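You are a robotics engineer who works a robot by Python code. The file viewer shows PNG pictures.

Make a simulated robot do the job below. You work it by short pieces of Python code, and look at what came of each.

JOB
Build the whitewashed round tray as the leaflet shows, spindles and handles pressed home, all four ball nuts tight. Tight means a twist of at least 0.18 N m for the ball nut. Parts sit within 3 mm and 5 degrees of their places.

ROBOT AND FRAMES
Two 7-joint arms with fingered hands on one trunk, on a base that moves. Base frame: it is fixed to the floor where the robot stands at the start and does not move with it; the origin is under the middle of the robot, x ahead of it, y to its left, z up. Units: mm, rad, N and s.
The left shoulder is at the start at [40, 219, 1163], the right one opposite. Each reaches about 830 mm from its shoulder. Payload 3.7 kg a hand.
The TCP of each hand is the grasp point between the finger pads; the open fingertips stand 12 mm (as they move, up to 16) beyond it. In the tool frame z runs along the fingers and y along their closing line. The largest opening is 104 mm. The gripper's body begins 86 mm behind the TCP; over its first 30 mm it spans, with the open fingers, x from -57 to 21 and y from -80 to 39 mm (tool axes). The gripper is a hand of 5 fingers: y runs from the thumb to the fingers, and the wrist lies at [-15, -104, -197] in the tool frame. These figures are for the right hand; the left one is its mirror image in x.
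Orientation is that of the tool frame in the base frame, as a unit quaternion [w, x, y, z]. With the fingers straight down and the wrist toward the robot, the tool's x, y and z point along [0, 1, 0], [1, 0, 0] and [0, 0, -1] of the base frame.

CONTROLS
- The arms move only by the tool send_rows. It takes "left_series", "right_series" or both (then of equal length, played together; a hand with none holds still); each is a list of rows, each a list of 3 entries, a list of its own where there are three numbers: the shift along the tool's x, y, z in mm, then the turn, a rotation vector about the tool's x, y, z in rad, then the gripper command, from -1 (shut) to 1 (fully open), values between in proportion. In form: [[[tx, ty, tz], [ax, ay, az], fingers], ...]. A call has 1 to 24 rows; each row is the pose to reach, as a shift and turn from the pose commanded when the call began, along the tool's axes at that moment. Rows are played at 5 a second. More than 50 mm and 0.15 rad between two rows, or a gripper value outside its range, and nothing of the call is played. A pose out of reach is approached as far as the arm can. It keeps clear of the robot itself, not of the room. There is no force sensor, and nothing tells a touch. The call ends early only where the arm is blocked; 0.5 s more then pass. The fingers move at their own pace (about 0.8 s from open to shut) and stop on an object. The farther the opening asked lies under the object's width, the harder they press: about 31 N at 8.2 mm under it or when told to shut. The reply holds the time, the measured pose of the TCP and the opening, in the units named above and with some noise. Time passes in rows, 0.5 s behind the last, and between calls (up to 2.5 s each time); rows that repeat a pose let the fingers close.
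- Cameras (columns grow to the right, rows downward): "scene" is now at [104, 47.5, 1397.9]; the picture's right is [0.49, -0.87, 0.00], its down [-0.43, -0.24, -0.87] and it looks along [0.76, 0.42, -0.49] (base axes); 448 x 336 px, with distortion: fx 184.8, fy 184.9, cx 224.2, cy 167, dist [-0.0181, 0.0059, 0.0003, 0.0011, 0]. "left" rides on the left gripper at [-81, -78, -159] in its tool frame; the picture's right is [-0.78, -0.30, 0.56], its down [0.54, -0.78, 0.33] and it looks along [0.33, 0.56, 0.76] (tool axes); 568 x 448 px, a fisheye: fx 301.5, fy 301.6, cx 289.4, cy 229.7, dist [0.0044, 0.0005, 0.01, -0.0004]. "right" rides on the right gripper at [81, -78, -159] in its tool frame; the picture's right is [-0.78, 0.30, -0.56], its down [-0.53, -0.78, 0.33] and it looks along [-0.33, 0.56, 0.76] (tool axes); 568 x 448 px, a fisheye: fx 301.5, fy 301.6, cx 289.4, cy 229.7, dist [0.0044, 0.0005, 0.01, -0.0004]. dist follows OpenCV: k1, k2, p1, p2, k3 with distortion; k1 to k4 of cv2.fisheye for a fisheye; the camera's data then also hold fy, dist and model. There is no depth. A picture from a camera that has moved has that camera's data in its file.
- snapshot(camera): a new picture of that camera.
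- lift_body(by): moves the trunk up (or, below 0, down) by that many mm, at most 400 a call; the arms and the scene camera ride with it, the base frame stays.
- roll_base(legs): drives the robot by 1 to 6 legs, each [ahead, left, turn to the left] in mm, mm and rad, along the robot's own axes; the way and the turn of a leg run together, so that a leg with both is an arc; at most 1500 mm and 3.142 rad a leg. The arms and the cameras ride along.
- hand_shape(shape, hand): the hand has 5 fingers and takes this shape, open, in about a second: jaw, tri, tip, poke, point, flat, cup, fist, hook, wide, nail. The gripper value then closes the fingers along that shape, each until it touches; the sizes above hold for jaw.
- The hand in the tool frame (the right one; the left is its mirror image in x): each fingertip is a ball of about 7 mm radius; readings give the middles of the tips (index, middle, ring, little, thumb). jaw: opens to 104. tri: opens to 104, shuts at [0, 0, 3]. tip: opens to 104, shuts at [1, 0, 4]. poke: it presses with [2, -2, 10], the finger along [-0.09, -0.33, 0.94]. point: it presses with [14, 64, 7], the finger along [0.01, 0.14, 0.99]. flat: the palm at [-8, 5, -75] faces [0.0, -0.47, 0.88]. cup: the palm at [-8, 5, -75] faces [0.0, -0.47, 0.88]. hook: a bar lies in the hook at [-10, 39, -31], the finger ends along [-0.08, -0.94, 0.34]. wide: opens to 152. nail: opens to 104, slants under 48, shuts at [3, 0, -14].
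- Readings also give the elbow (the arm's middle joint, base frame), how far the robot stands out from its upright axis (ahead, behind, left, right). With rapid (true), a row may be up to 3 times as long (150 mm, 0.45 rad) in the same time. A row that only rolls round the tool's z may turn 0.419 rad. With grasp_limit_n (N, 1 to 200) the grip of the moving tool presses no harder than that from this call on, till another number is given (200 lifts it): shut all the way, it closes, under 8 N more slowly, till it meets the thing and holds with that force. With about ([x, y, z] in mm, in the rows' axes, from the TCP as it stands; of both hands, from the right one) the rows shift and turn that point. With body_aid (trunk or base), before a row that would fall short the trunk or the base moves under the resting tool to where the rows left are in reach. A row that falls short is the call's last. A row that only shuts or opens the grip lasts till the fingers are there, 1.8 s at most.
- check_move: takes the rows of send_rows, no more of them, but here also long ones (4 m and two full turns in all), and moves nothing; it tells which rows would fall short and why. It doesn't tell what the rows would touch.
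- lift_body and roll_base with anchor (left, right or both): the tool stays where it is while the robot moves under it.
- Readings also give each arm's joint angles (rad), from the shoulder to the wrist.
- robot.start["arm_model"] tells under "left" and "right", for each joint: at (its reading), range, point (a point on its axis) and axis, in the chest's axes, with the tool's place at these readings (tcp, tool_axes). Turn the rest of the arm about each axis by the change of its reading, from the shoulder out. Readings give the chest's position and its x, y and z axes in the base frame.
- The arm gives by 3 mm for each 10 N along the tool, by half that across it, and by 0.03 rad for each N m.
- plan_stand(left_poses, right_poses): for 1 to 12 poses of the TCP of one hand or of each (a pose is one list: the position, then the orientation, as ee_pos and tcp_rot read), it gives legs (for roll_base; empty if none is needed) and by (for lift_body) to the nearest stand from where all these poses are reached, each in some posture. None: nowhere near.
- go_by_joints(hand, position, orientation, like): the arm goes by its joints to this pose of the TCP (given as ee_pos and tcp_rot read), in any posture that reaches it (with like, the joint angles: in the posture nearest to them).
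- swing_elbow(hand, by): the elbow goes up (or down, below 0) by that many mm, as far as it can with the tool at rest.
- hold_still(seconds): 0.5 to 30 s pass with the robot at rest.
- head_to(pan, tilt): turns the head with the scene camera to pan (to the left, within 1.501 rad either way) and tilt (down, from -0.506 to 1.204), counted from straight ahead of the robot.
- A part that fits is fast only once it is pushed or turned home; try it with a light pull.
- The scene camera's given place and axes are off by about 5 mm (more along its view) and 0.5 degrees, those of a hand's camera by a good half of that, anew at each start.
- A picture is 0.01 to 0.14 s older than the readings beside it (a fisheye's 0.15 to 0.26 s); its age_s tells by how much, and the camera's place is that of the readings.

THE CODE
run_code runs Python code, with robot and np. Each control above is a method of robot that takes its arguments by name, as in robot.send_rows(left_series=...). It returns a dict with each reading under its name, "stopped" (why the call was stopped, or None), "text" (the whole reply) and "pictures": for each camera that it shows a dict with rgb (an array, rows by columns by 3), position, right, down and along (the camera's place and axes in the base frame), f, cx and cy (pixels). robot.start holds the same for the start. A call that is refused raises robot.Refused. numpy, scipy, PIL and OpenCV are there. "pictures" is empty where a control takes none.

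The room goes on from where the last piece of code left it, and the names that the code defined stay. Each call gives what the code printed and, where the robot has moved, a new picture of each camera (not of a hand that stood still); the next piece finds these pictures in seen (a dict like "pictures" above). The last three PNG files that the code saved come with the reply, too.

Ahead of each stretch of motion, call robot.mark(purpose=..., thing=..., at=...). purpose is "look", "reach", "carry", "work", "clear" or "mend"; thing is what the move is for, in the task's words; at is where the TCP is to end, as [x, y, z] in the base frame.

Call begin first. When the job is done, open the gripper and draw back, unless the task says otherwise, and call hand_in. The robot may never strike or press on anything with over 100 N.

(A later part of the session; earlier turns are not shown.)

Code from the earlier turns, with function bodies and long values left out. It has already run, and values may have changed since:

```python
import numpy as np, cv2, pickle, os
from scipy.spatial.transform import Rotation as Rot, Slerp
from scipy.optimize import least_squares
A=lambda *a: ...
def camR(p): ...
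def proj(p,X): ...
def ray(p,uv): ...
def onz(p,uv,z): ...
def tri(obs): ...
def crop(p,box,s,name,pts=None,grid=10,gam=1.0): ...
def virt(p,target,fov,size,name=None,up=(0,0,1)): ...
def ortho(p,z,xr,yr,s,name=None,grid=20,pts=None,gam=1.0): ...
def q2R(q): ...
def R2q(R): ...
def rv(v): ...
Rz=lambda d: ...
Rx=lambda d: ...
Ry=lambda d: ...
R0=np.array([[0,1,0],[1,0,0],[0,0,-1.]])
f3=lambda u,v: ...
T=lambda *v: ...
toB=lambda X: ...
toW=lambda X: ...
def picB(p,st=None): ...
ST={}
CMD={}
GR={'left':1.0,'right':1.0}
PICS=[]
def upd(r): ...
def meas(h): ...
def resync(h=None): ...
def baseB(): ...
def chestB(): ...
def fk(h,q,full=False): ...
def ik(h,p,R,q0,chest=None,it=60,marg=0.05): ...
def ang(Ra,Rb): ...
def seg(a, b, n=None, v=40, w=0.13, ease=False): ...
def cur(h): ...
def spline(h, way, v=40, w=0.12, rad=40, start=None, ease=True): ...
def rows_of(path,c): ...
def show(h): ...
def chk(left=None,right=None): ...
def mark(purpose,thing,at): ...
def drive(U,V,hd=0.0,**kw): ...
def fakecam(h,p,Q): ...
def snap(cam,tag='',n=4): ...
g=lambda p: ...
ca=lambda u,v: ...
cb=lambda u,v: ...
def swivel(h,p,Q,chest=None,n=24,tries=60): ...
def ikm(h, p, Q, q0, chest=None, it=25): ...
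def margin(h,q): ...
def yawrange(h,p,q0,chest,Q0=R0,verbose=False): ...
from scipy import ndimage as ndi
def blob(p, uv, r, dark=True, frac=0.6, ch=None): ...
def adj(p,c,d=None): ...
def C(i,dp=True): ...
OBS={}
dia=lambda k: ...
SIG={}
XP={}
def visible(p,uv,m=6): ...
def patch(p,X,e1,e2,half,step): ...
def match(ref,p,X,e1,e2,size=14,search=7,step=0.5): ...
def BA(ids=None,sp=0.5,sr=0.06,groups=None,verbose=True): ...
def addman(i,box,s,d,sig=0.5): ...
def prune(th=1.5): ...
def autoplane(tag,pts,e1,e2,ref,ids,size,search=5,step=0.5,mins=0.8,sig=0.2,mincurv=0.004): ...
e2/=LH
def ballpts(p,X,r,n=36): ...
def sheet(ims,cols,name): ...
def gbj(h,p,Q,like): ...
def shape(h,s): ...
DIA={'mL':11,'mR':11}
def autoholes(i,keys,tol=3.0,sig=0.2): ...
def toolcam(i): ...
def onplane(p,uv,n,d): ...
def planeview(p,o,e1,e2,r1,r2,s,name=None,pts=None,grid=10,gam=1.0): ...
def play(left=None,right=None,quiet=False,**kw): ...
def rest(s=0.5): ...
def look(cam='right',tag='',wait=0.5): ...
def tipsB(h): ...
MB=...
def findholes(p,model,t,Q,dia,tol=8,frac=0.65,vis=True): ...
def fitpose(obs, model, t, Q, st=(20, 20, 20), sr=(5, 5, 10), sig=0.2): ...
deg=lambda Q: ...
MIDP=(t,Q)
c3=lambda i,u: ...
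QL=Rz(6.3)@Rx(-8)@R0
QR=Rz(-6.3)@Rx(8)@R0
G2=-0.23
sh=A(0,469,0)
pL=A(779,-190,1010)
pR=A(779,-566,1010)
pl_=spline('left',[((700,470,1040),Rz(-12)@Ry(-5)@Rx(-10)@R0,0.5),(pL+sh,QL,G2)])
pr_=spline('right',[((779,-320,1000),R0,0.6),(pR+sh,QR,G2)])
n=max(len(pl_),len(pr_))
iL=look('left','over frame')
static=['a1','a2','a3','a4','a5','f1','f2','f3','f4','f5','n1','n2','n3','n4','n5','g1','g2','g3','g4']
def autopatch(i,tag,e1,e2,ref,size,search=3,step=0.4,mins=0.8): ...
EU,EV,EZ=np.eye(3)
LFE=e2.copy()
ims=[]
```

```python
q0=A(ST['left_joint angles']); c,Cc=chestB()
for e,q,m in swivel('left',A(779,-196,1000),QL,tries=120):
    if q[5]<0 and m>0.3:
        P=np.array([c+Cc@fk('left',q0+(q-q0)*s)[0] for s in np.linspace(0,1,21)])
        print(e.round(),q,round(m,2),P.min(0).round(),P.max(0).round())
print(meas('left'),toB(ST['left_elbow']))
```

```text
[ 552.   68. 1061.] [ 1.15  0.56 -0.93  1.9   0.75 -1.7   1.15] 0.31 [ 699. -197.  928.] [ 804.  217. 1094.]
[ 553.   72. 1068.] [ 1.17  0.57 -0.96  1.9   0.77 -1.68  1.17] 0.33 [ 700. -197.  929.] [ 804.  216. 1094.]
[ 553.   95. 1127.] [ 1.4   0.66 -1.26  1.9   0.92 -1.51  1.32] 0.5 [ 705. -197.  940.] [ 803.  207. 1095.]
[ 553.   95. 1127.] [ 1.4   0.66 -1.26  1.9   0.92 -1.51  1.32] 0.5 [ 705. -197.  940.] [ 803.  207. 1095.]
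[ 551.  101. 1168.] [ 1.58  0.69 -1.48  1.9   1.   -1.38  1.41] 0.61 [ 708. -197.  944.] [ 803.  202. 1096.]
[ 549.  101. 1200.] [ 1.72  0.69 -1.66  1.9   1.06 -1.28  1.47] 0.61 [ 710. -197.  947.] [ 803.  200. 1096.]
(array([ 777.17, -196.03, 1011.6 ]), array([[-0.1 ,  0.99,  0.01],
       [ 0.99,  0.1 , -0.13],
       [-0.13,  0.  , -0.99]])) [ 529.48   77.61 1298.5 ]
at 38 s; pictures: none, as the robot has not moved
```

```python
mark('reach','middle board',(777,-196,911))
r=upd(robot.lift_body(by=-100)); print(r['stopped']); rest(); resync(); show('left'); show('right'); print(ST['stands out'],chestB()[0])
iL=look('left','ends',0); iR=look('right','ends',0)
print(tipsB('left'),tipsB('right'))
obs=[(C(j),findholes(C(j),MB,*MIDP,{'mL':11,'mR':11})) for j in (iL,iR)]; print([list(o[1]) for o in obs])
for o in ([obs[0]],[obs[1]],obs):
    t,Q,e,sd=fitpose(o,MB,*MIDP,st=(20,20,.3),sr=(.1,.1,10)); print(t,deg(Q),e)
sheet([crop(PICS[iL],(150,100,568,448),2,None,grid=20),crop(PICS[iR],(0,100,418,448),2,None,grid=20)],2,'a.png')
```

```text
None
left t=40.6 at [ 777.55 -196.71  911.2 ] err [0. 0. 0.] rot [0. 0. 0.] open 40.5 q [-1.02  2.56  1.01  1.9   1.26 -0.98  1.6 ]
right t=40.6 at [ 776.12 -569.89  909.6 ] err [0. 0. 0.] rot [0. 0. 0.] open 40.5 q [ 1.29  1.05 -1.07  1.9   1.09 -1.35  0.94]
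[590.0, 398.0, 452.0, 562.0] [ 250.84 -300.88 1062.7 ]
pic 29 left ends
pic 30 right ends
[[ 805.67 -199.39  908.21]
 [ 803.92 -183.38  907.15]
 [ 802.77 -166.4   907.59]
 [ 802.75 -149.64  917.55]
 [ 749.64 -200.04  908.64]] [[ 804.34 -566.59  906.33]
 [ 802.31 -583.08  904.56]
 [ 800.69 -600.44  905.81]
 [ 801.19 -617.14  916.05]
 [ 747.4  -566.59  906.7 ]]
[['mL', 'mLf', 'mLn'], ['mR', 'mRn', 'mRf']]
[ 777.83 -377.68  884.94] [-0.06 -0.    0.22] 0.12399622461254012
[ 776.61 -377.86  884.5 ] [0.13 0.05 0.19] 0.37322690550530524
[ 777.22 -377.79  884.43] [ 0.17  0.05 -0.04] 0.39903546021406555
at 41 s; pictures: scene, right, left, a.png
```

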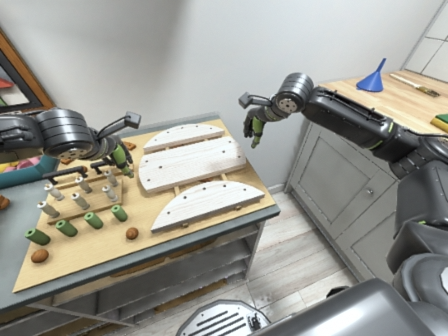

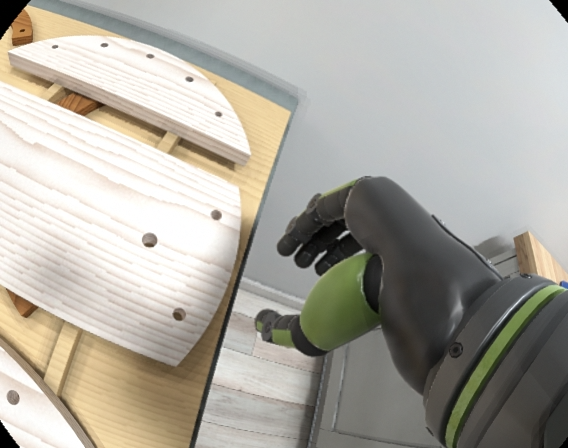

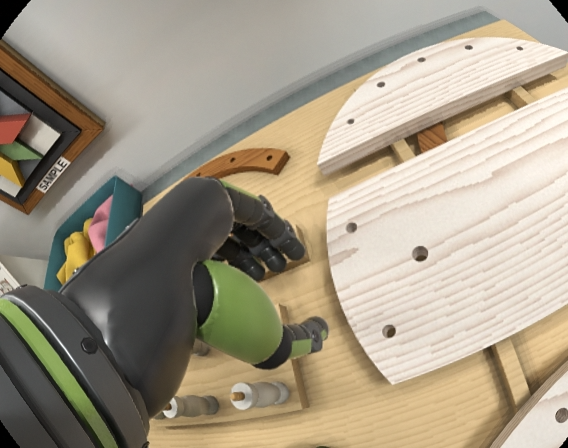

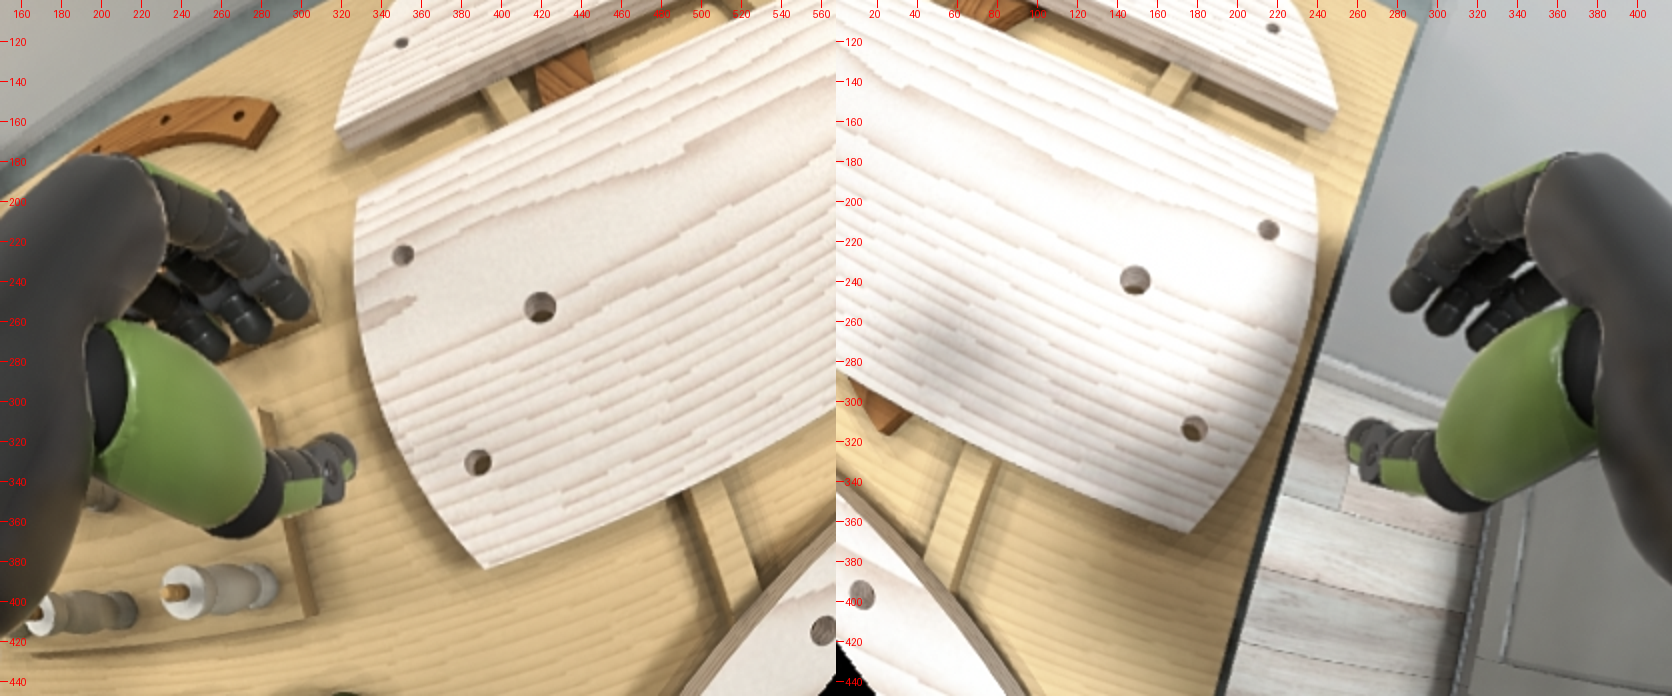

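```python
l0,r0=cur('left'),cur('right')
mv=lambda c,d,g=None:(c[0]+A(d),c[1],c[2] if g is None else g)
Lp=[mv(l0,(0,-4,-12)),mv(l0,(0,-5.5,-26)),mv(l0,(0,-7,-31.4)),mv(l0,(0,-11,-31.4)),mv(l0,(0,-14.4,-31.4))]
Rp=[mv(r0,(1,9,-11)),mv(r0,(1.3,15.5,-24)),mv(r0,(1.3,17.7,-29.5)),mv(r0,(1.3,21.7,-29.5)),mv(r0,(1.3,25.1,-29.5))]
chk(left=Lp,right=Rp)
mark('reach','middle board',Lp[-1][0])
play(left=Lp,right=Rp)
iL=look('left','pressed'); iR=look('right','pressed',0); show('left'); show('right')
print(tipsB('left'),tipsB('right'),ST['left_fingertips'],ST['right_fingertips'])
def midpose(iL,iR,t,Q,free=True):
    obs=[(C(j),findholes(C(j),MB,t,Q,{'mL':11,'mR':11})) for j in (iL,iR)]; print([list(o[1]) for o in obs])
    for o in ([obs[0]],[obs[1]],obs):
        t2,Q2,e,sd=fitpose(o,MB,t,Q,sr=(.5,1,10) if len(o)==1 else (5,5,10)); print(t2,deg(Q2),round(e,2))
    return t2,Q2
MP=midpose(iL,iR,*MIDP)
sheet([crop(PICS[iL],(150,100,568,448),2,None,grid=20),crop(PICS[iR],(0,100,418,448),2,None,grid=20)],2,'a.png')
```

```text
check: left hand would fall short: row 5 (row 5: joint 1, 2 at its end (1 is at the shoulder); short by 4.0 mm and 0.0 rad; another posture of the arm reaches the last pose; with body_aid the robot looks for a place from which the rows are in reach)
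left fingertips at the last pose, as now bent (base frame): [[828.0, 90.0, 876.0], [820.0, 105.0, 874.0], [813.0, 120.0, 875.0], [807.0, 137.0, 885.0], [776.0, 71.0, 876.0]]
right fingertips at the last pose, as now bent (base frame): [[945.0, -217.0, 876.0], [949.0, -233.0, 874.0], [955.0, -250.0, 875.0], [961.0, -265.0, 885.0], [893.0, -237.0, 876.0]]
left t=42.0 at [ 776.37 -205.37  880.2 ] err [-1.18  5.75  0.4 ] rot [0. 0. 0.] open 40.4 q [-1.16  2.56  1.09  1.9   1.13 -1.04  1.65]
right t=42.0 at [ 778.42 -546.88  879.1 ] err [ 1.  -2.1 -1. ] rot [-0.15  0.05 -0.16] open 40.8 q [ 1.24  1.   -1.11  1.92  1.   -1.33  1.02]
['left hand out of reach, approached as far as the arm can: row 5 (row 5: joint 1, 2 at its end (1 is at the shoulder); short by 4.0 mm and 0.0 rad)']
Traceback (most recent call last):
  File "code30", line 8, in <module>
    play(left=Lp,right=Rp)
    ~~~~^^^^^^^^^^^^^^^^^^
  File "code21", line 10, in play
    raise RuntimeError('short')
RuntimeError: short
at 42 s; pictures: scene, right, left
```

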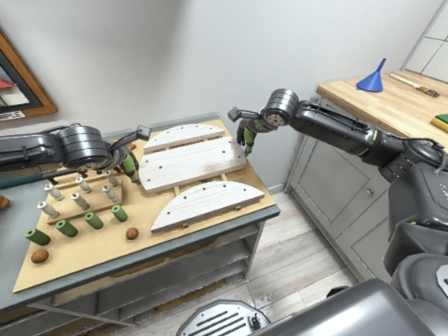

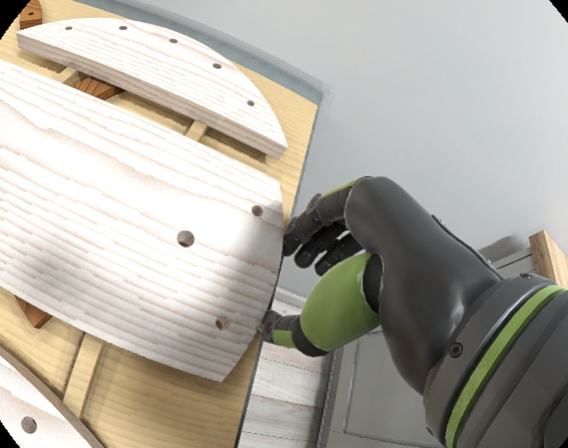

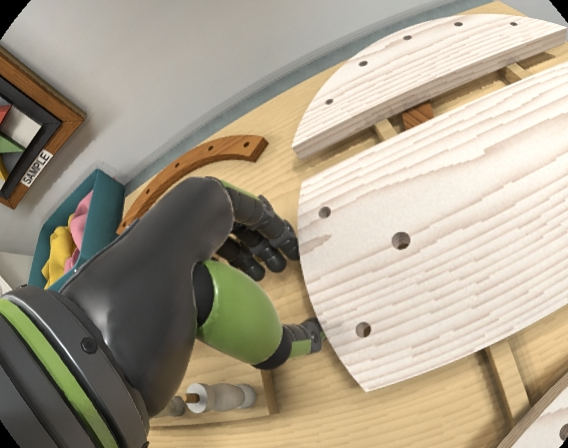

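```python
def chk(left=None,right=None,strict=True):
    P={k:list(v) for k,v in (('left',left),('right',right)) if v}; n=max(len(v) for v in P.values()); kw={}
    for k,v in P.items():
        v=v+[v[-1]]*(n-len(v))
        if len(v)>24: v=[v[int(round(i))] for i in np.linspace(0,len(v)-1,24)]
        kw[k+'_series']=rows_of(v,CMD[k])
    r=robot.check_move(**kw); t='\n'.join(l for l in r['text'].split('\n') if 'fingertips at' not in l); ok='every row is in reach' in t
    if not ok or not strict: print('check:',t[:700])
    if strict and not ok: raise RuntimeError('not in reach')
    return ok
iL=look('left','pressed'); iR=look('right','pressed',0); show('left'); show('right')
print(tipsB('left'),tipsB('right'),ST['left_fingertips'],ST['right_fingertips'])
def midpose(iL,iR,t,Q,free=True):
    obs=[(C(j),findholes(C(j),MB,t,Q,{'mL':11,'mR':11})) for j in (iL,iR)]; print([list(o[1]) for o in obs])
    for o in ([obs[0]],[obs[1]],obs):
        t2,Q2,e,sd=fitpose(o,MB,t,Q,sr=(.5,1,10) if len(o)==1 else (5,5,10)); print(t2,deg(Q2),round(e,2))
    return t2,Q2
MP=midpose(iL,iR,*MIDP)
sheet([crop(PICS[iL],(230,180,400,400),5,None,grid=20),crop(PICS[iR],(180,180,350,400),5,None,grid=20)],2,'a.png')
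```

```text
pic 31 left pressed
pic 32 right pressed
left t=42.5 at [ 776.35 -205.14  880.2 ] err [-1.2   5.97  0.4 ] rot [0.01 0.   0.06] open 40.5 q [-1.16  2.56  1.09  1.9   1.13 -1.04  1.65]
right t=42.5 at [ 778.6  -546.96  879.3 ] err [ 1.18 -2.17 -0.8 ] rot [-0.19 -0.11 -0.17] open 38.1 q [ 1.24  1.   -1.11  1.92  1.   -1.33  1.02]
[[ 804.47 -207.79  877.21]
 [ 802.7  -191.78  876.15]
 [ 801.54 -174.8   876.59]
 [ 801.5  -158.04  886.55]
 [ 748.68 -206.85  876.92]] [[ 806.84 -543.75  876.07]
 [ 804.76 -560.24  874.35]
 [ 803.09 -577.59  875.66]
 [ 803.52 -594.26  885.96]
 [ 750.81 -543.49  876.36]] [[-5.1, 27.7, 3.7], [11.0, 27.6, 2.6], [27.8, 28.2, -0.1], [43.0, 29.9, -12.2], [1.6, -27.7, 3.1]] [[5.9, 27.7, 4.0], [-10.8, 27.5, 3.5], [-27.9, 27.8, -0.1], [-42.9, 30.1, -12.5], [-0.1, -28.0, 3.0]]
[['mL', 'mLf', 'mLn'], ['mR', 'mRn', 'mRf']]
[ 777.33 -377.16  882.57] [-0.08 -0.16  0.14] 0.05
[ 778.5  -379.22  883.02] [-1.    1.1  -0.94] 0.53
[ 775.68 -378.13  886.68] [-0.58  1.95 -0.15] 1.77
at 42 s; pictures: scene, a.png
```

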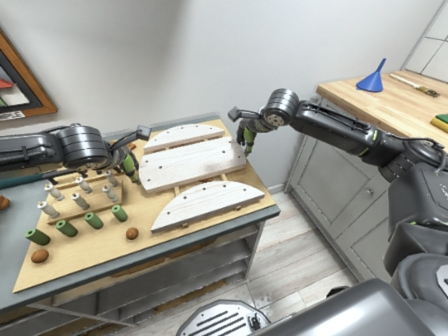

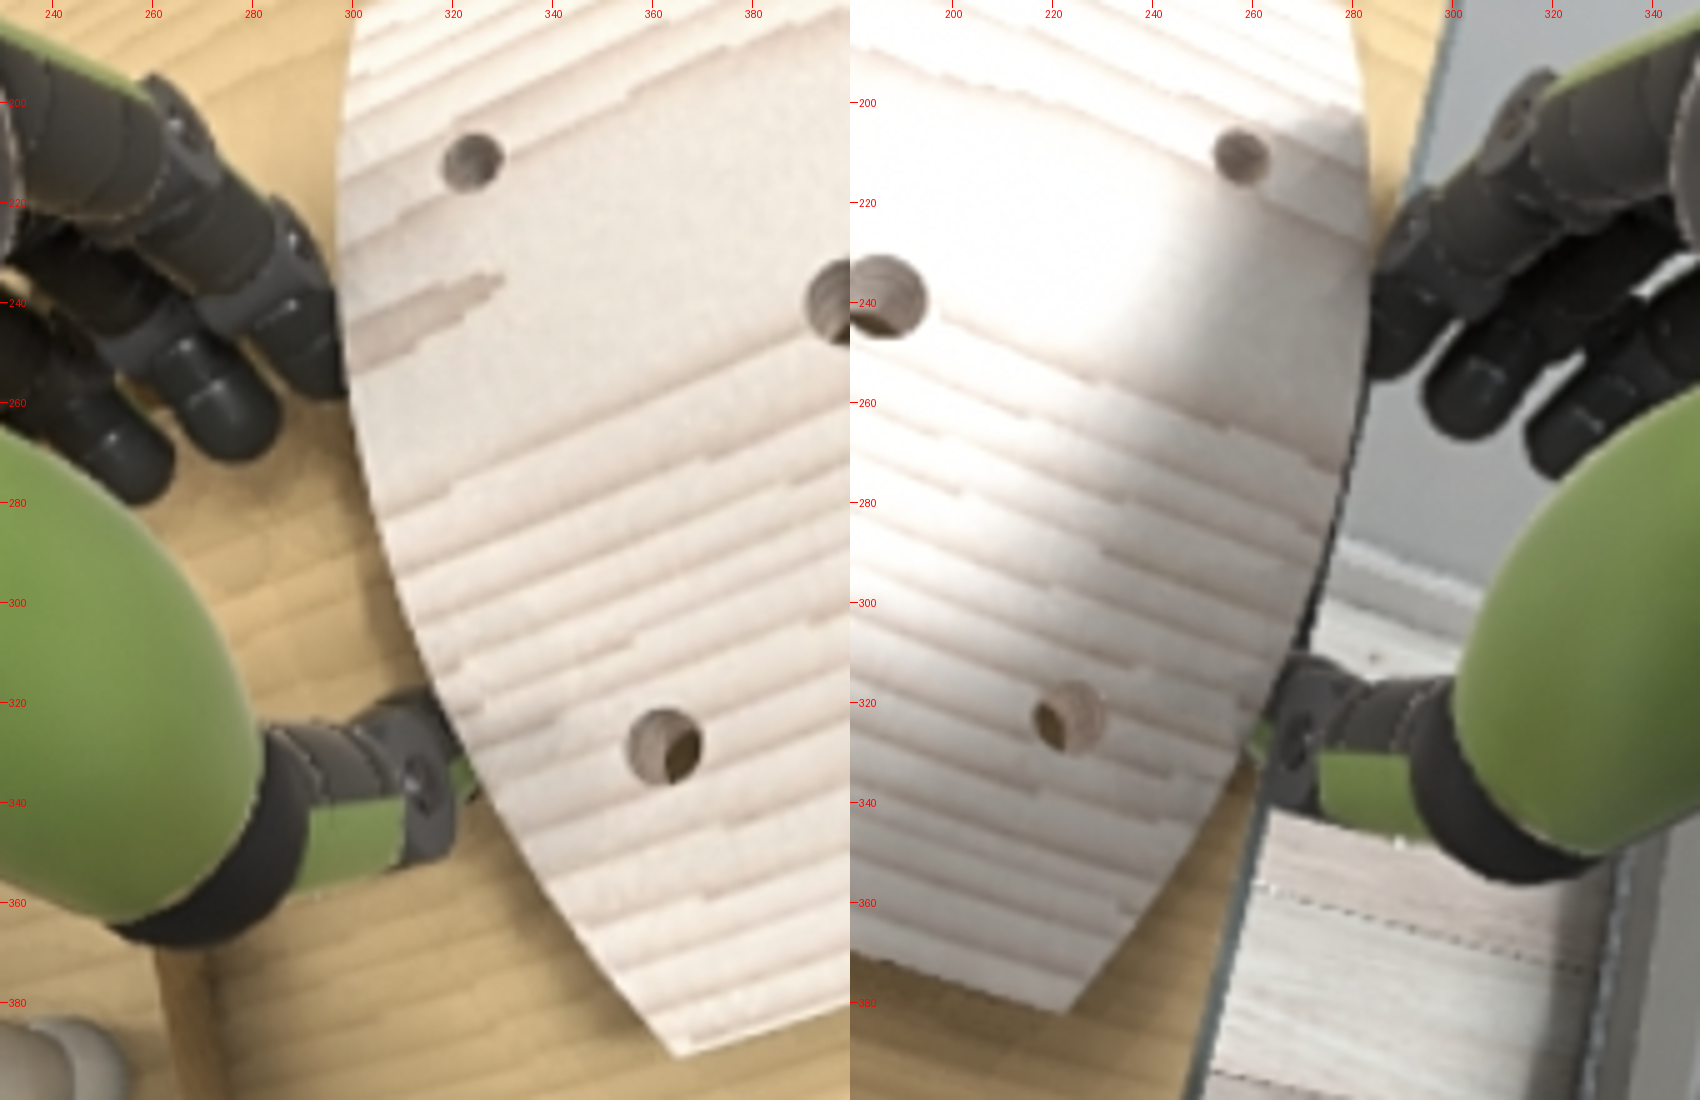

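```python
import re, json
def cmdpose(h,L=1500.):
    tips=np.array(ST[h+'_fingertips']); P=[];Tt=[]
    for d in ([0,0,0],[L,0,0],[-L,0,0],[0,L,0],[0,-L,0],[0,0,L],[0,0,-L]):
        t=robot.check_move(**{h+'_series':[[[float(x) for x in d],[0.,0.,0.],float(GR[h])]]})['text']
        m=re.search(h+r' fingertips at the last pose[^:]*: (\[\[.*?\]\])',t); P.append(toB(np.array(json.loads(m.group(1))))); Tt.append(tips+A(d))
    P=np.concatenate(P);Tt=np.concatenate(Tt)
    Q=Rot.align_vectors(P-P.mean(0),Tt-Tt.mean(0))[0].as_matrix(); t=P.mean(0)-Q@Tt.mean(0)
    return t,Q
def sync(h=None):
    for k in ([h] if h else ['left','right']):
        t,Q=cmdpose(k); print('sync',k,t,'d',t-CMD[k][0],deg(Q@CMD[k][1].T),'meas-cmd',meas(k)[0]-t,deg(meas(k)[1]@Q.T)); CMD[k]=(t,Q)
sync()
def circ(p,X,Q,r,search=3.0,sign=1,ch=None,rr=0.0,arc=None):
    # centre of a circle of radius r (mm) in the plane through X with axes Q; sign 1: brighter outside
    img=p['rgb'].astype(np.float32); img=np.log(img.mean(2)+20) if ch is None else ch(img)
    a=np.linspace(0,2*np.pi,48,endpoint=False) if arc is None else np.radians(np.linspace(arc[0],arc[1],36)); n=np.stack([np.cos(a),np.sin(a)],1)
    px=np.linalg.norm(X-p['position'])/p['f']
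    def samp(xy):
        m=proj(p,X+xy.reshape(-1,2)@Q[:,:2].T); return ndi.map_coordinates(img,[m[:,1],m[:,0]],order=1,mode='nearest').reshape(xy.shape[:-1])
    g=np.arange(-search,search+.01,0.25); Gd=np.stack(np.meshgrid(g,g),-1).reshape(-1,1,2); h=0.8*px
    d=sign*(samp(Gd+n*(r+h))-samp(Gd+n*(r-h))); sc=(np.sign(d)*np.sqrt(np.abs(d))).mean(1); c=Gd[sc.argmax(),0].copy()
    for it in range(2):
        s=np.linspace(-2.2*px,2.2*px,45); pr=sign*samp(c+n[:,None,:]*(r+s)[None,:,None]); gr=np.gradient(ndi.gaussian_filter1d(pr,3,axis=1),axis=1)
        gr=gr*np.exp(-0.5*(s/(2.0*px))**2); k=gr.argmax(1); st=gr.max(1); ok=(k>1)&(k<43)&(st>0.15*np.median(st))
        if ok.sum()<12: return None
        w=np.clip(gr-0.6*st[:,None],0,None)*(np.abs(s[None]-s[k][:,None])<1.2*px); e=(w*s).sum(1)/(w.sum(1)+1e-12)
        f=least_squares(lambda x:np.r_[(e[ok]-n[ok]@x[:2]-x[2])/(0.15*px),x[2]/(0.5*px+rr)],np.zeros(3),loss='soft_l1'); c+=f.x[:2]; r+=f.x[2]
    Xc=X+Q[:,:2]@c
    return dict(X=Xc,uv=proj(p,Xc),r=r,score=float(sc.max()),res=float(np.median(np.abs(f.fun))*0.15*px),d=c)
RAD={'mL':5.6,'mR':5.6}
def findholes(p,model,t,Q,rad=RAD,search=3.5,r0=4.4,vis=True,mins=0.3,verbose=False):
    o={}
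    for k,x in model.items():
        X=t+Q@x; r=rad.get(k,r0)
        if vis and not visible(p,proj(p,X+np.array([[r,0,0],[-r,0,0],[0,r,0],[0,-r,0]])@Q.T),2): continue
        c=circ(p,X,Q,r,search)
        if verbose and c: print(k,c['X'],round(c['r'],2),round(c['score'],2),round(c['res'],2))
        if c and c['score']>mins and abs(c['r']-r)<0.9: o[k]=c['uv']
    return o
for j in (29,30,31,32): findholes(C(j),MB,A(777.4,-377.8,885),np.eye(3),verbose=True)
def midpose(iL,iR,t,Q,search=3.5):
    obs=[(C(j),findholes(C(j),MB,t,Q,search=search)) for j in (iL,iR)]; print([list(o[1]) for o in obs])
    for o in ([obs[0]],[obs[1]],obs):
        t2,Q2,e,sd=fitpose(o,MB,t,Q,sr=(.5,1,10) if len(o)==1 else (5,5,10)); print(t2,deg(Q2),round(e,2))
    return t2,Q2
MP=midpose(31,32,*MIDP)
```

```text
sync left [ 776.29 -205.01  878.9 ] d [-1.25  6.1  -0.9 ] [-0.25 -0.13 -0.04] meas-cmd [ 0.05 -0.13  1.3 ] [0.26 0.14 0.1 ]
sync right [ 776.81 -544.92  879.05] d [-0.61 -0.13 -1.05] [-0.05 -0.15  0.15] meas-cmd [ 1.8  -2.03  0.25] [-0.14  0.04 -0.32]
mL [ 777.56 -277.18  885.  ] 5.36 0.73 0.05
mLf [ 817.25 -239.83  885.  ] 4.1 0.61 0.08
mLn [ 737.45 -239.98  885.  ] 4.23 0.73 0.08
mR [ 776.72 -478.45  885.  ] 5.28 0.66 0.05
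mRn [ 737.41 -515.55  885.  ] 4.16 0.64 0.06
mRf [ 816.33 -515.2   885.  ] 4.06 0.59 0.07
mL [ 776.14 -276.61  885.  ] 5.3 0.67 0.05
mLf [ 815.41 -239.78  885.  ] 4.07 0.59 0.08
mLn [ 736.56 -239.92  885.  ] 4.19 0.69 0.04
mR [ 776.71 -479.23  885.  ] 5.32 0.65 0.05
mRn [ 737.02 -516.4   885.  ] 4.27 0.44 0.1
mRf [ 816.33 -516.21  885.  ] 4.0 0.54 0.06
[['mL', 'mLf', 'mLn'], ['mR', 'mRn', 'mRf']]
[ 777.31 -377.09  882.98] [-0.1   0.08  0.14] 0.04
[ 777.04 -378.83  884.01] [0.03 0.3  0.06] 0.02
[ 776.08 -377.91  886.15] [-0.27  1.98  0.03] 1.37
at 42 s; pictures: scene
```

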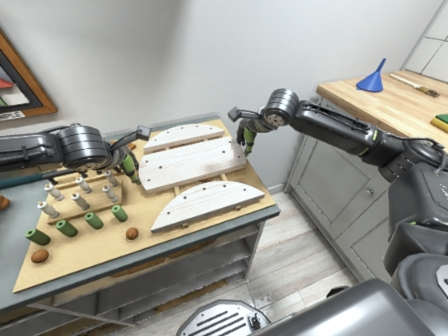

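```python
l0,r0=cur('left'),cur('right')
mark('reach','middle board',r0[0]+A(0,5,0))
play(right=[mv(r0,(0,2.5,0)),mv(r0,(0,5,0))]); show('left')
print(ST['left_fingertips'],ST['right_fingertips'])
l0,r0=cur('left'),cur('right')
Lp=[mv(l0,(0,0,4)),mv(l0,(0,-1,10))]; Rp=[mv(r0,(0,0,4)),mv(r0,(0,0,10))]
chk(left=Lp,right=Rp)
mark('carry','middle board',Rp[-1][0])
play(left=Lp,right=Rp)
iL=look('left','lift10'); iR=look('right','lift10',0); show('left'); show('right')
print(ST['left_fingertips'],ST['right_fingertips'])
MP=midpose(iL,iR,A(777,-375.5,894),np.eye(3),6)
sheet([crop(PICS[iL],(230,180,400,400),5,None,grid=20),crop(PICS[iR],(180,180,350,400),5,None,grid=20)],2,'a.png')
```

```text
right t=43.3 at [ 778.08 -543.86  878.7 ] err [ 1.27 -3.94 -0.35] rot [-0.2   0.14 -0.31] open 40.2 q [ 1.24  0.99 -1.11  1.92  0.99 -1.34  1.03]
left t=43.3 at [ 776.59 -205.34  879.3 ] err [ 0.3  -0.33  0.4 ] rot [0.41 0.12 0.2 ] open 38.5 q [-1.16  2.56  1.09  1.9   1.13 -1.04  1.65]
[[-5.1, 27.7, 3.7], [11.0, 27.6, 2.6], [27.8, 28.2, -0.1], [43.0, 29.9, -12.2], [1.2, -27.9, 3.6]] [[5.0, 26.8, 4.6], [-10.8, 27.5, 3.5], [-27.9, 27.8, -0.1], [-42.9, 30.1, -12.5], [-1.6, -28.4, 2.9]]
left t=44.2 at [ 776.79 -204.56  887.8 ] err [ 0.49  1.45 -1.1 ] rot [0.41 0.13 0.36] open 40.7 q [-1.14  2.56  1.1   1.9   1.16 -1.05  1.63]
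right t=44.2 at [ 777.87 -543.57  887.3 ] err [ 1.06 -3.65 -1.75] rot [-0.26  0.24 -0.3 ] open 41.3 q [ 1.25  0.99 -1.1   1.92  1.   -1.36  1.02]
pic 33 left lift10
pic 34 right lift10
left t=44.7 at [ 776.84 -204.69  887.7 ] err [ 0.55  1.32 -1.2 ] rot [0.43 0.28 0.19] open 41.0 q [-1.14  2.56  1.1   1.9   1.16 -1.05  1.63]
right t=44.7 at [ 777.94 -543.38  887.3 ] err [ 1.14 -3.46 -1.75] rot [-0.36  0.18 -0.31] open 37.1 q [ 1.25  0.99 -1.1   1.92  1.   -1.36  1.02]
[[-5.1, 27.7, 3.7], [11.0, 27.6, 2.6], [27.8, 28.2, -0.1], [43.0, 29.9, -12.2], [0.8, -27.5, 3.1]] [[5.6, 26.5, 4.8], [-10.8, 27.5, 3.5], [-27.9, 27.8, -0.1], [-42.9, 30.1, -12.5], [-0.3, -28.2, 3.9]]
[['mL', 'mLf', 'mLn'], ['mR', 'mRn', 'mRf']]
[ 779.26 -375.04  891.  ] [-0.17  0.34  0.04] 0.06
[ 777.74 -375.26  891.27] [0.18 0.59 0.12] 0.05
[ 778.46 -375.22  891.14] [ 0.12  0.82 -0.18] 0.46
at 45 s; pictures: scene, right, left, a.png
```

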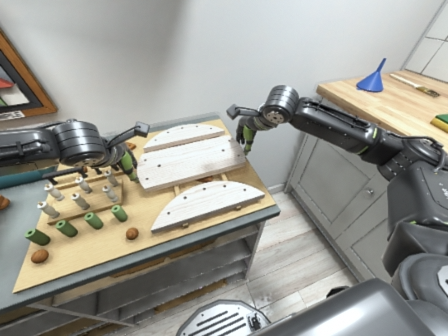

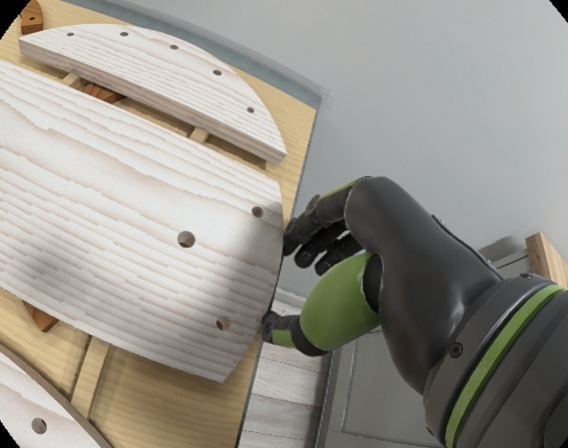

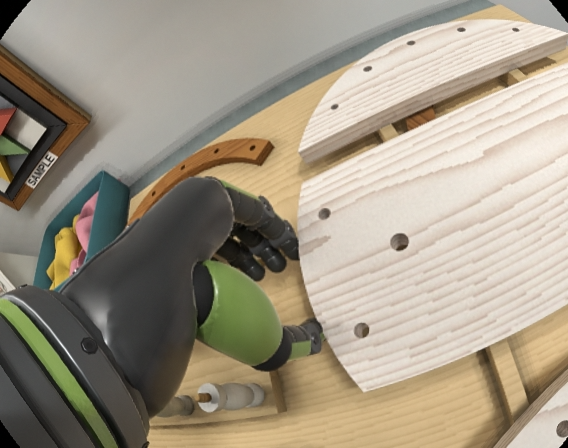

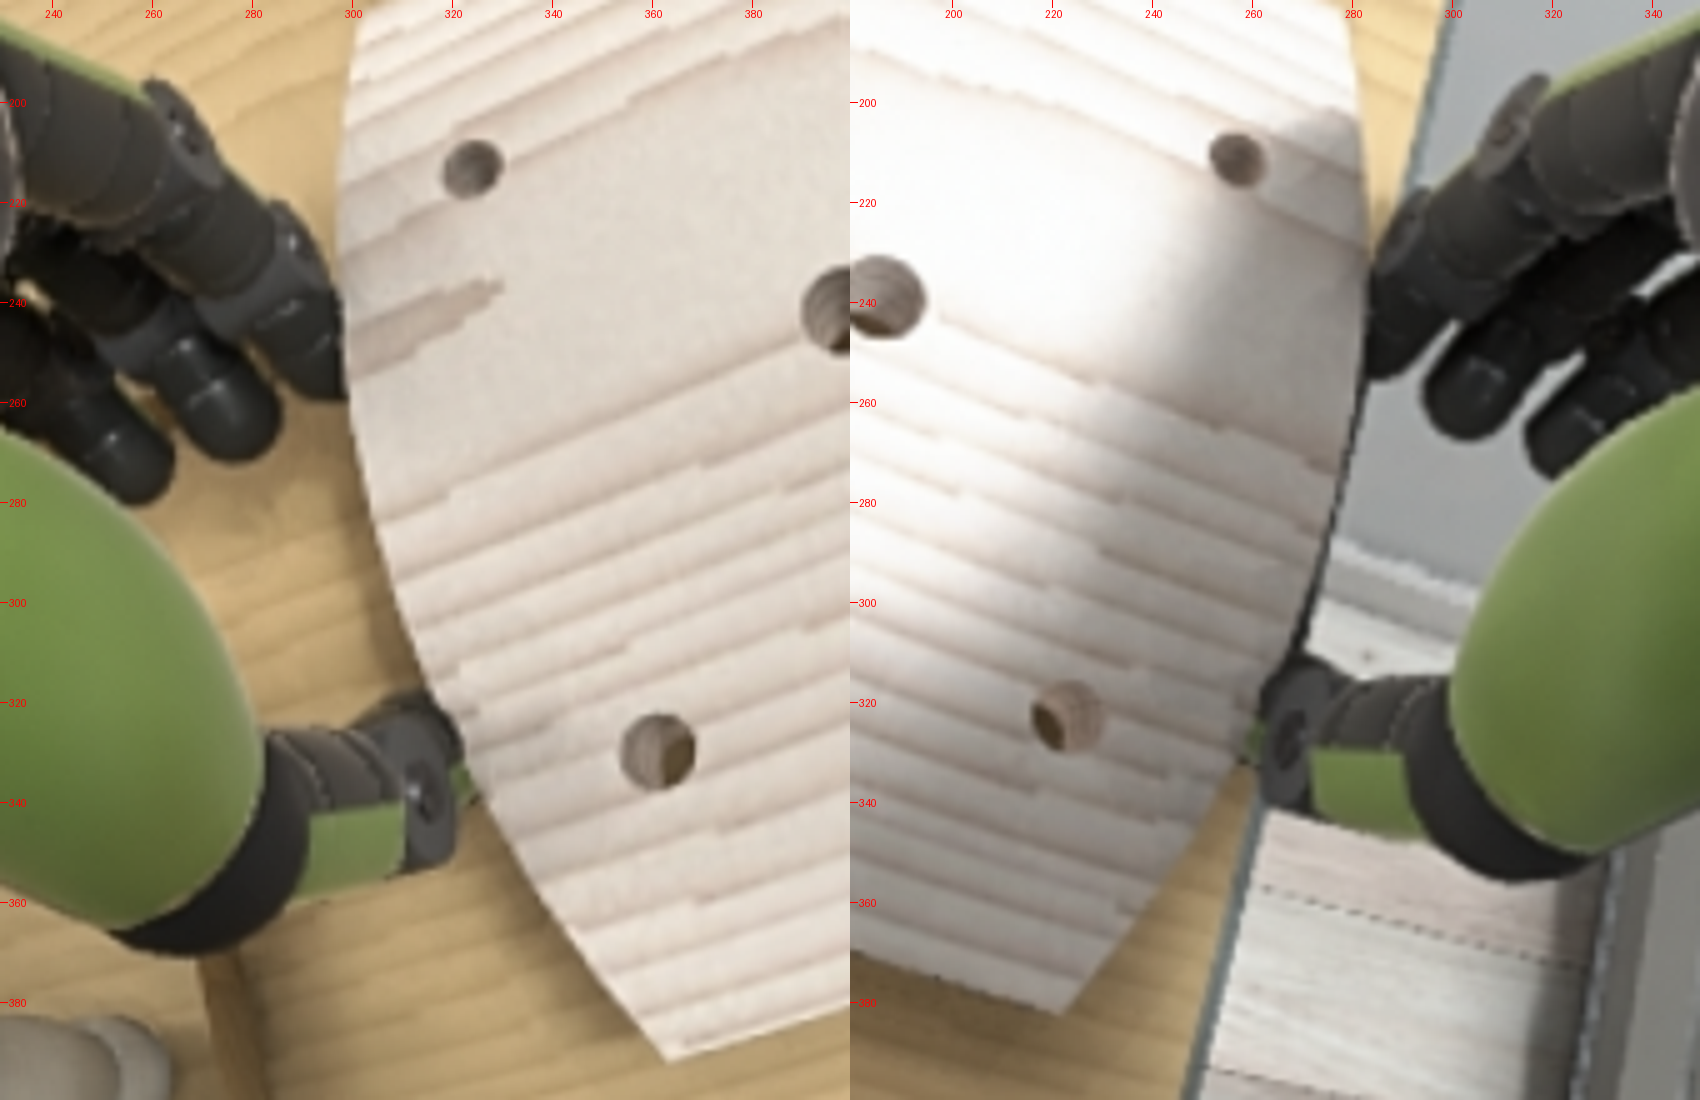

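```python
mark('carry','middle board',(778,-543,947))
r=upd(robot.lift_body(by=60)); print(r['stopped']); sync()
iL=look('left','lift70',0); iR=look('right','lift70',0)
MP=midpose(iL,iR,A(778,-375.3,951),np.eye(3),6)
l0,r0=cur('left'),cur('right')
Lp=seg(l0,mv(l0,(-60,-0.7,45)),n=5,ease=True); Rp=seg(r0,mv(r0,(-60,0.7,45)),n=5,ease=True)
chk(left=Lp,right=Rp,strict=False)
```

```text
None
sync left [ 776.31 -206.26  949.37] d [ 0.02 -0.25 60.47] [-0.    0.01 -0.01] meas-cmd [ 0.01  1.34 -2.17] [0.44 0.28 0.2 ]
sync right [ 776.66 -540.34  948.74] d [-0.15 -0.42 59.69] [-0.    0.    0.01] meas-cmd [ 0.32 -3.32 -3.54] [-0.26  0.24 -0.31]
pic 35 left lift70
pic 36 right lift70
[['mL', 'mLf', 'mLn'], ['mR', 'mRn', 'mRf']]
[ 777.75 -375.49  951.36] [-0.04  0.82  0.05] 0.05
[ 777.36 -376.78  950.24] [ 0.18  0.74 -0.09] 0.06
[ 776.65 -376.09  952.66] [ 0.26  2.13 -0.13] 0.99
check: every row is in reach
at 46 s; pictures: scene, right, left
```

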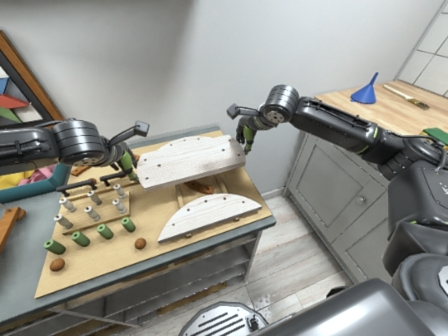

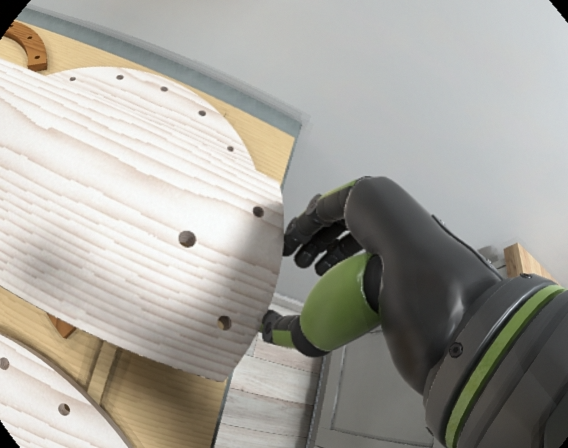

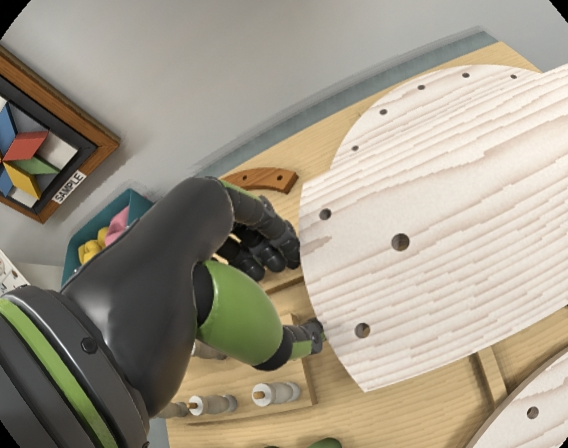

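```python
mark('carry','middle board',Rp[-1][0])
play(left=Lp,right=Rp)
iL=look('left','carry',0); iR=look('right','carry',0)
MP=midpose(iL,iR,A(717.5,-376,996),np.eye(3),6)
assert abs(MP[0][2]-996)<5
u,v,a=baseB(); print(u,v,a)
mark('carry','middle board',(717.5,94,992))
r=upd(robot.roll_base(legs=[[0.0,636.5,0.0]])); print(r['stopped'],baseB()); rest(); sync()
iL=look('left','over frame',0); iR=look('right','over frame',0)
tm=(meas('left')[0]+meas('right')[0])/2+A(0.5,-1.7,4.5); print(tm)
MP=midpose(iL,iR,tm,np.eye(3),6)
```

```text
left t=47.6 at [ 717.39 -205.54  993.9 ] err [ 1.08  1.42 -0.47] rot [0.67 0.18 0.37] open 40.3 q [-0.99  2.5   1.13  2.11  1.26 -1.16  1.7 ]
right t=47.6 at [ 718.58 -544.27  991.4 ] err [ 1.92 -4.63 -2.34] rot [-0.36  0.18 -0.32] open 41.3 q [ 1.32  1.1  -1.03  2.13  1.12 -1.49  1.1 ]
pic 37 left carry
pic 38 right carry
[['mL', 'mLf', 'mLn'], ['mR', 'mRn', 'mRf']]
[ 717.95 -374.48  995.84] [-0.1   0.72 -0.18] 0.04
[ 718.41 -375.03  996.27] [ 0.17  0.84 -0.07] 0.06
[ 717.95 -374.73  996.75] [-0.09  1.5  -0.05] 0.47
249.2765335794335 -298.24181431620485 -0.003519142918809226
None (np.float64(256.4179218091451), np.float64(330.34972283184857), np.float64(-0.012519142918809234))
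sync left [723.1  419.58 994.86] d [  6.79 626.53   0.49] [ 0.02 -0.01 -0.44] meas-cmd [ 0.92  2.71 -0.86] [0.58 0.25 0.39]
sync right [720.7   88.26 993.35] d [  4.04 627.9   -0.38] [-0.03 -0.   -0.45] meas-cmd [ 0.68 -4.94 -1.55] [-0.17  0.18 -0.44]
pic 39 left over frame
pic 40 right over frame
[723.2 251.1 997.4]
[['mL', 'mLf', 'mLn'], ['mR', 'mRn', 'mRf']]
[724.19 253.07 995.55] [-0.02  0.7  -0.33] 0.05
[721.86 250.39 996.51] [ 0.25  0.65 -0.17] 0.07
[ 721.61  251.75 1000.2 ] [ 0.02  3.57 -0.72] 2.2
at 68 s; pictures: scene, right, left
```

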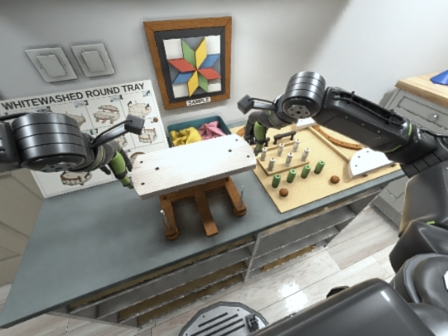

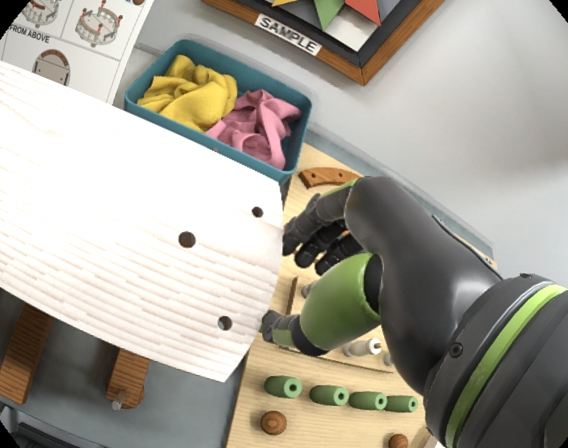

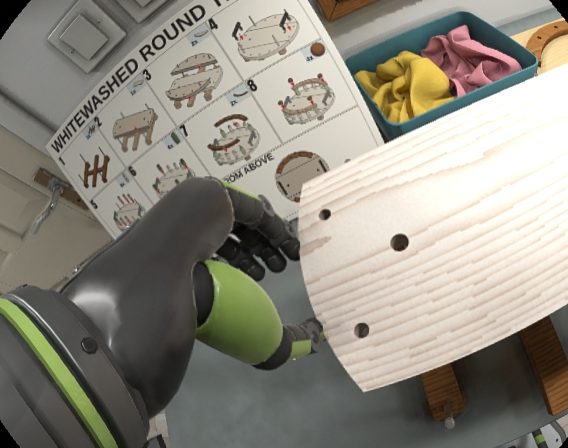

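```python
mark('carry','middle board',(721,84,913))
r=upd(robot.lift_body(by=-78)); print(r['stopped']); rest(); sync()
iL=look('left','above pegs',0); iR=look('right','above pegs',0)
tm=(meas('left')[0]+meas('right')[0])/2+A(0.5,-1,3.5); print(tm)
MP=midpose(iL,iR,tm,np.eye(3),6)
crop(PICS[iL],(280,130,568,448),4,'a.png',grid=20);crop(PICS[iR],(0,130,288,448),4,'b.png',grid=20);
```

```text
None
sync left [722.79 419.73 916.66] d [ -0.31   0.15 -78.2 ] [ 0. -0. -0.] meas-cmd [ 0.7   3.4  -1.06] [0.58 0.25 0.39]
sync right [720.7   88.26 915.35] d [  0.   0. -78.] [0. 0. 0.] meas-cmd [ 0.82 -4.57 -1.15] [-0.38  0.31 -0.35]
pic 41 left above pegs
pic 42 right above pegs
[723.   252.41 918.4 ]
[['mL', 'mLf', 'mLn'], ['mR', 'mRn', 'mRf']]
[723.02 251.17 918.1 ] [-0.13  1.05 -0.17] 0.06
[722.93 251.83 917.8 ] [ 0.26  1.06 -0.1 ] 0.08
[723.44 251.46 916.5 ] [ 0.2   0.57 -0.13] 0.48
at 70 s; pictures: scene, right, left, a.png, b.png
```

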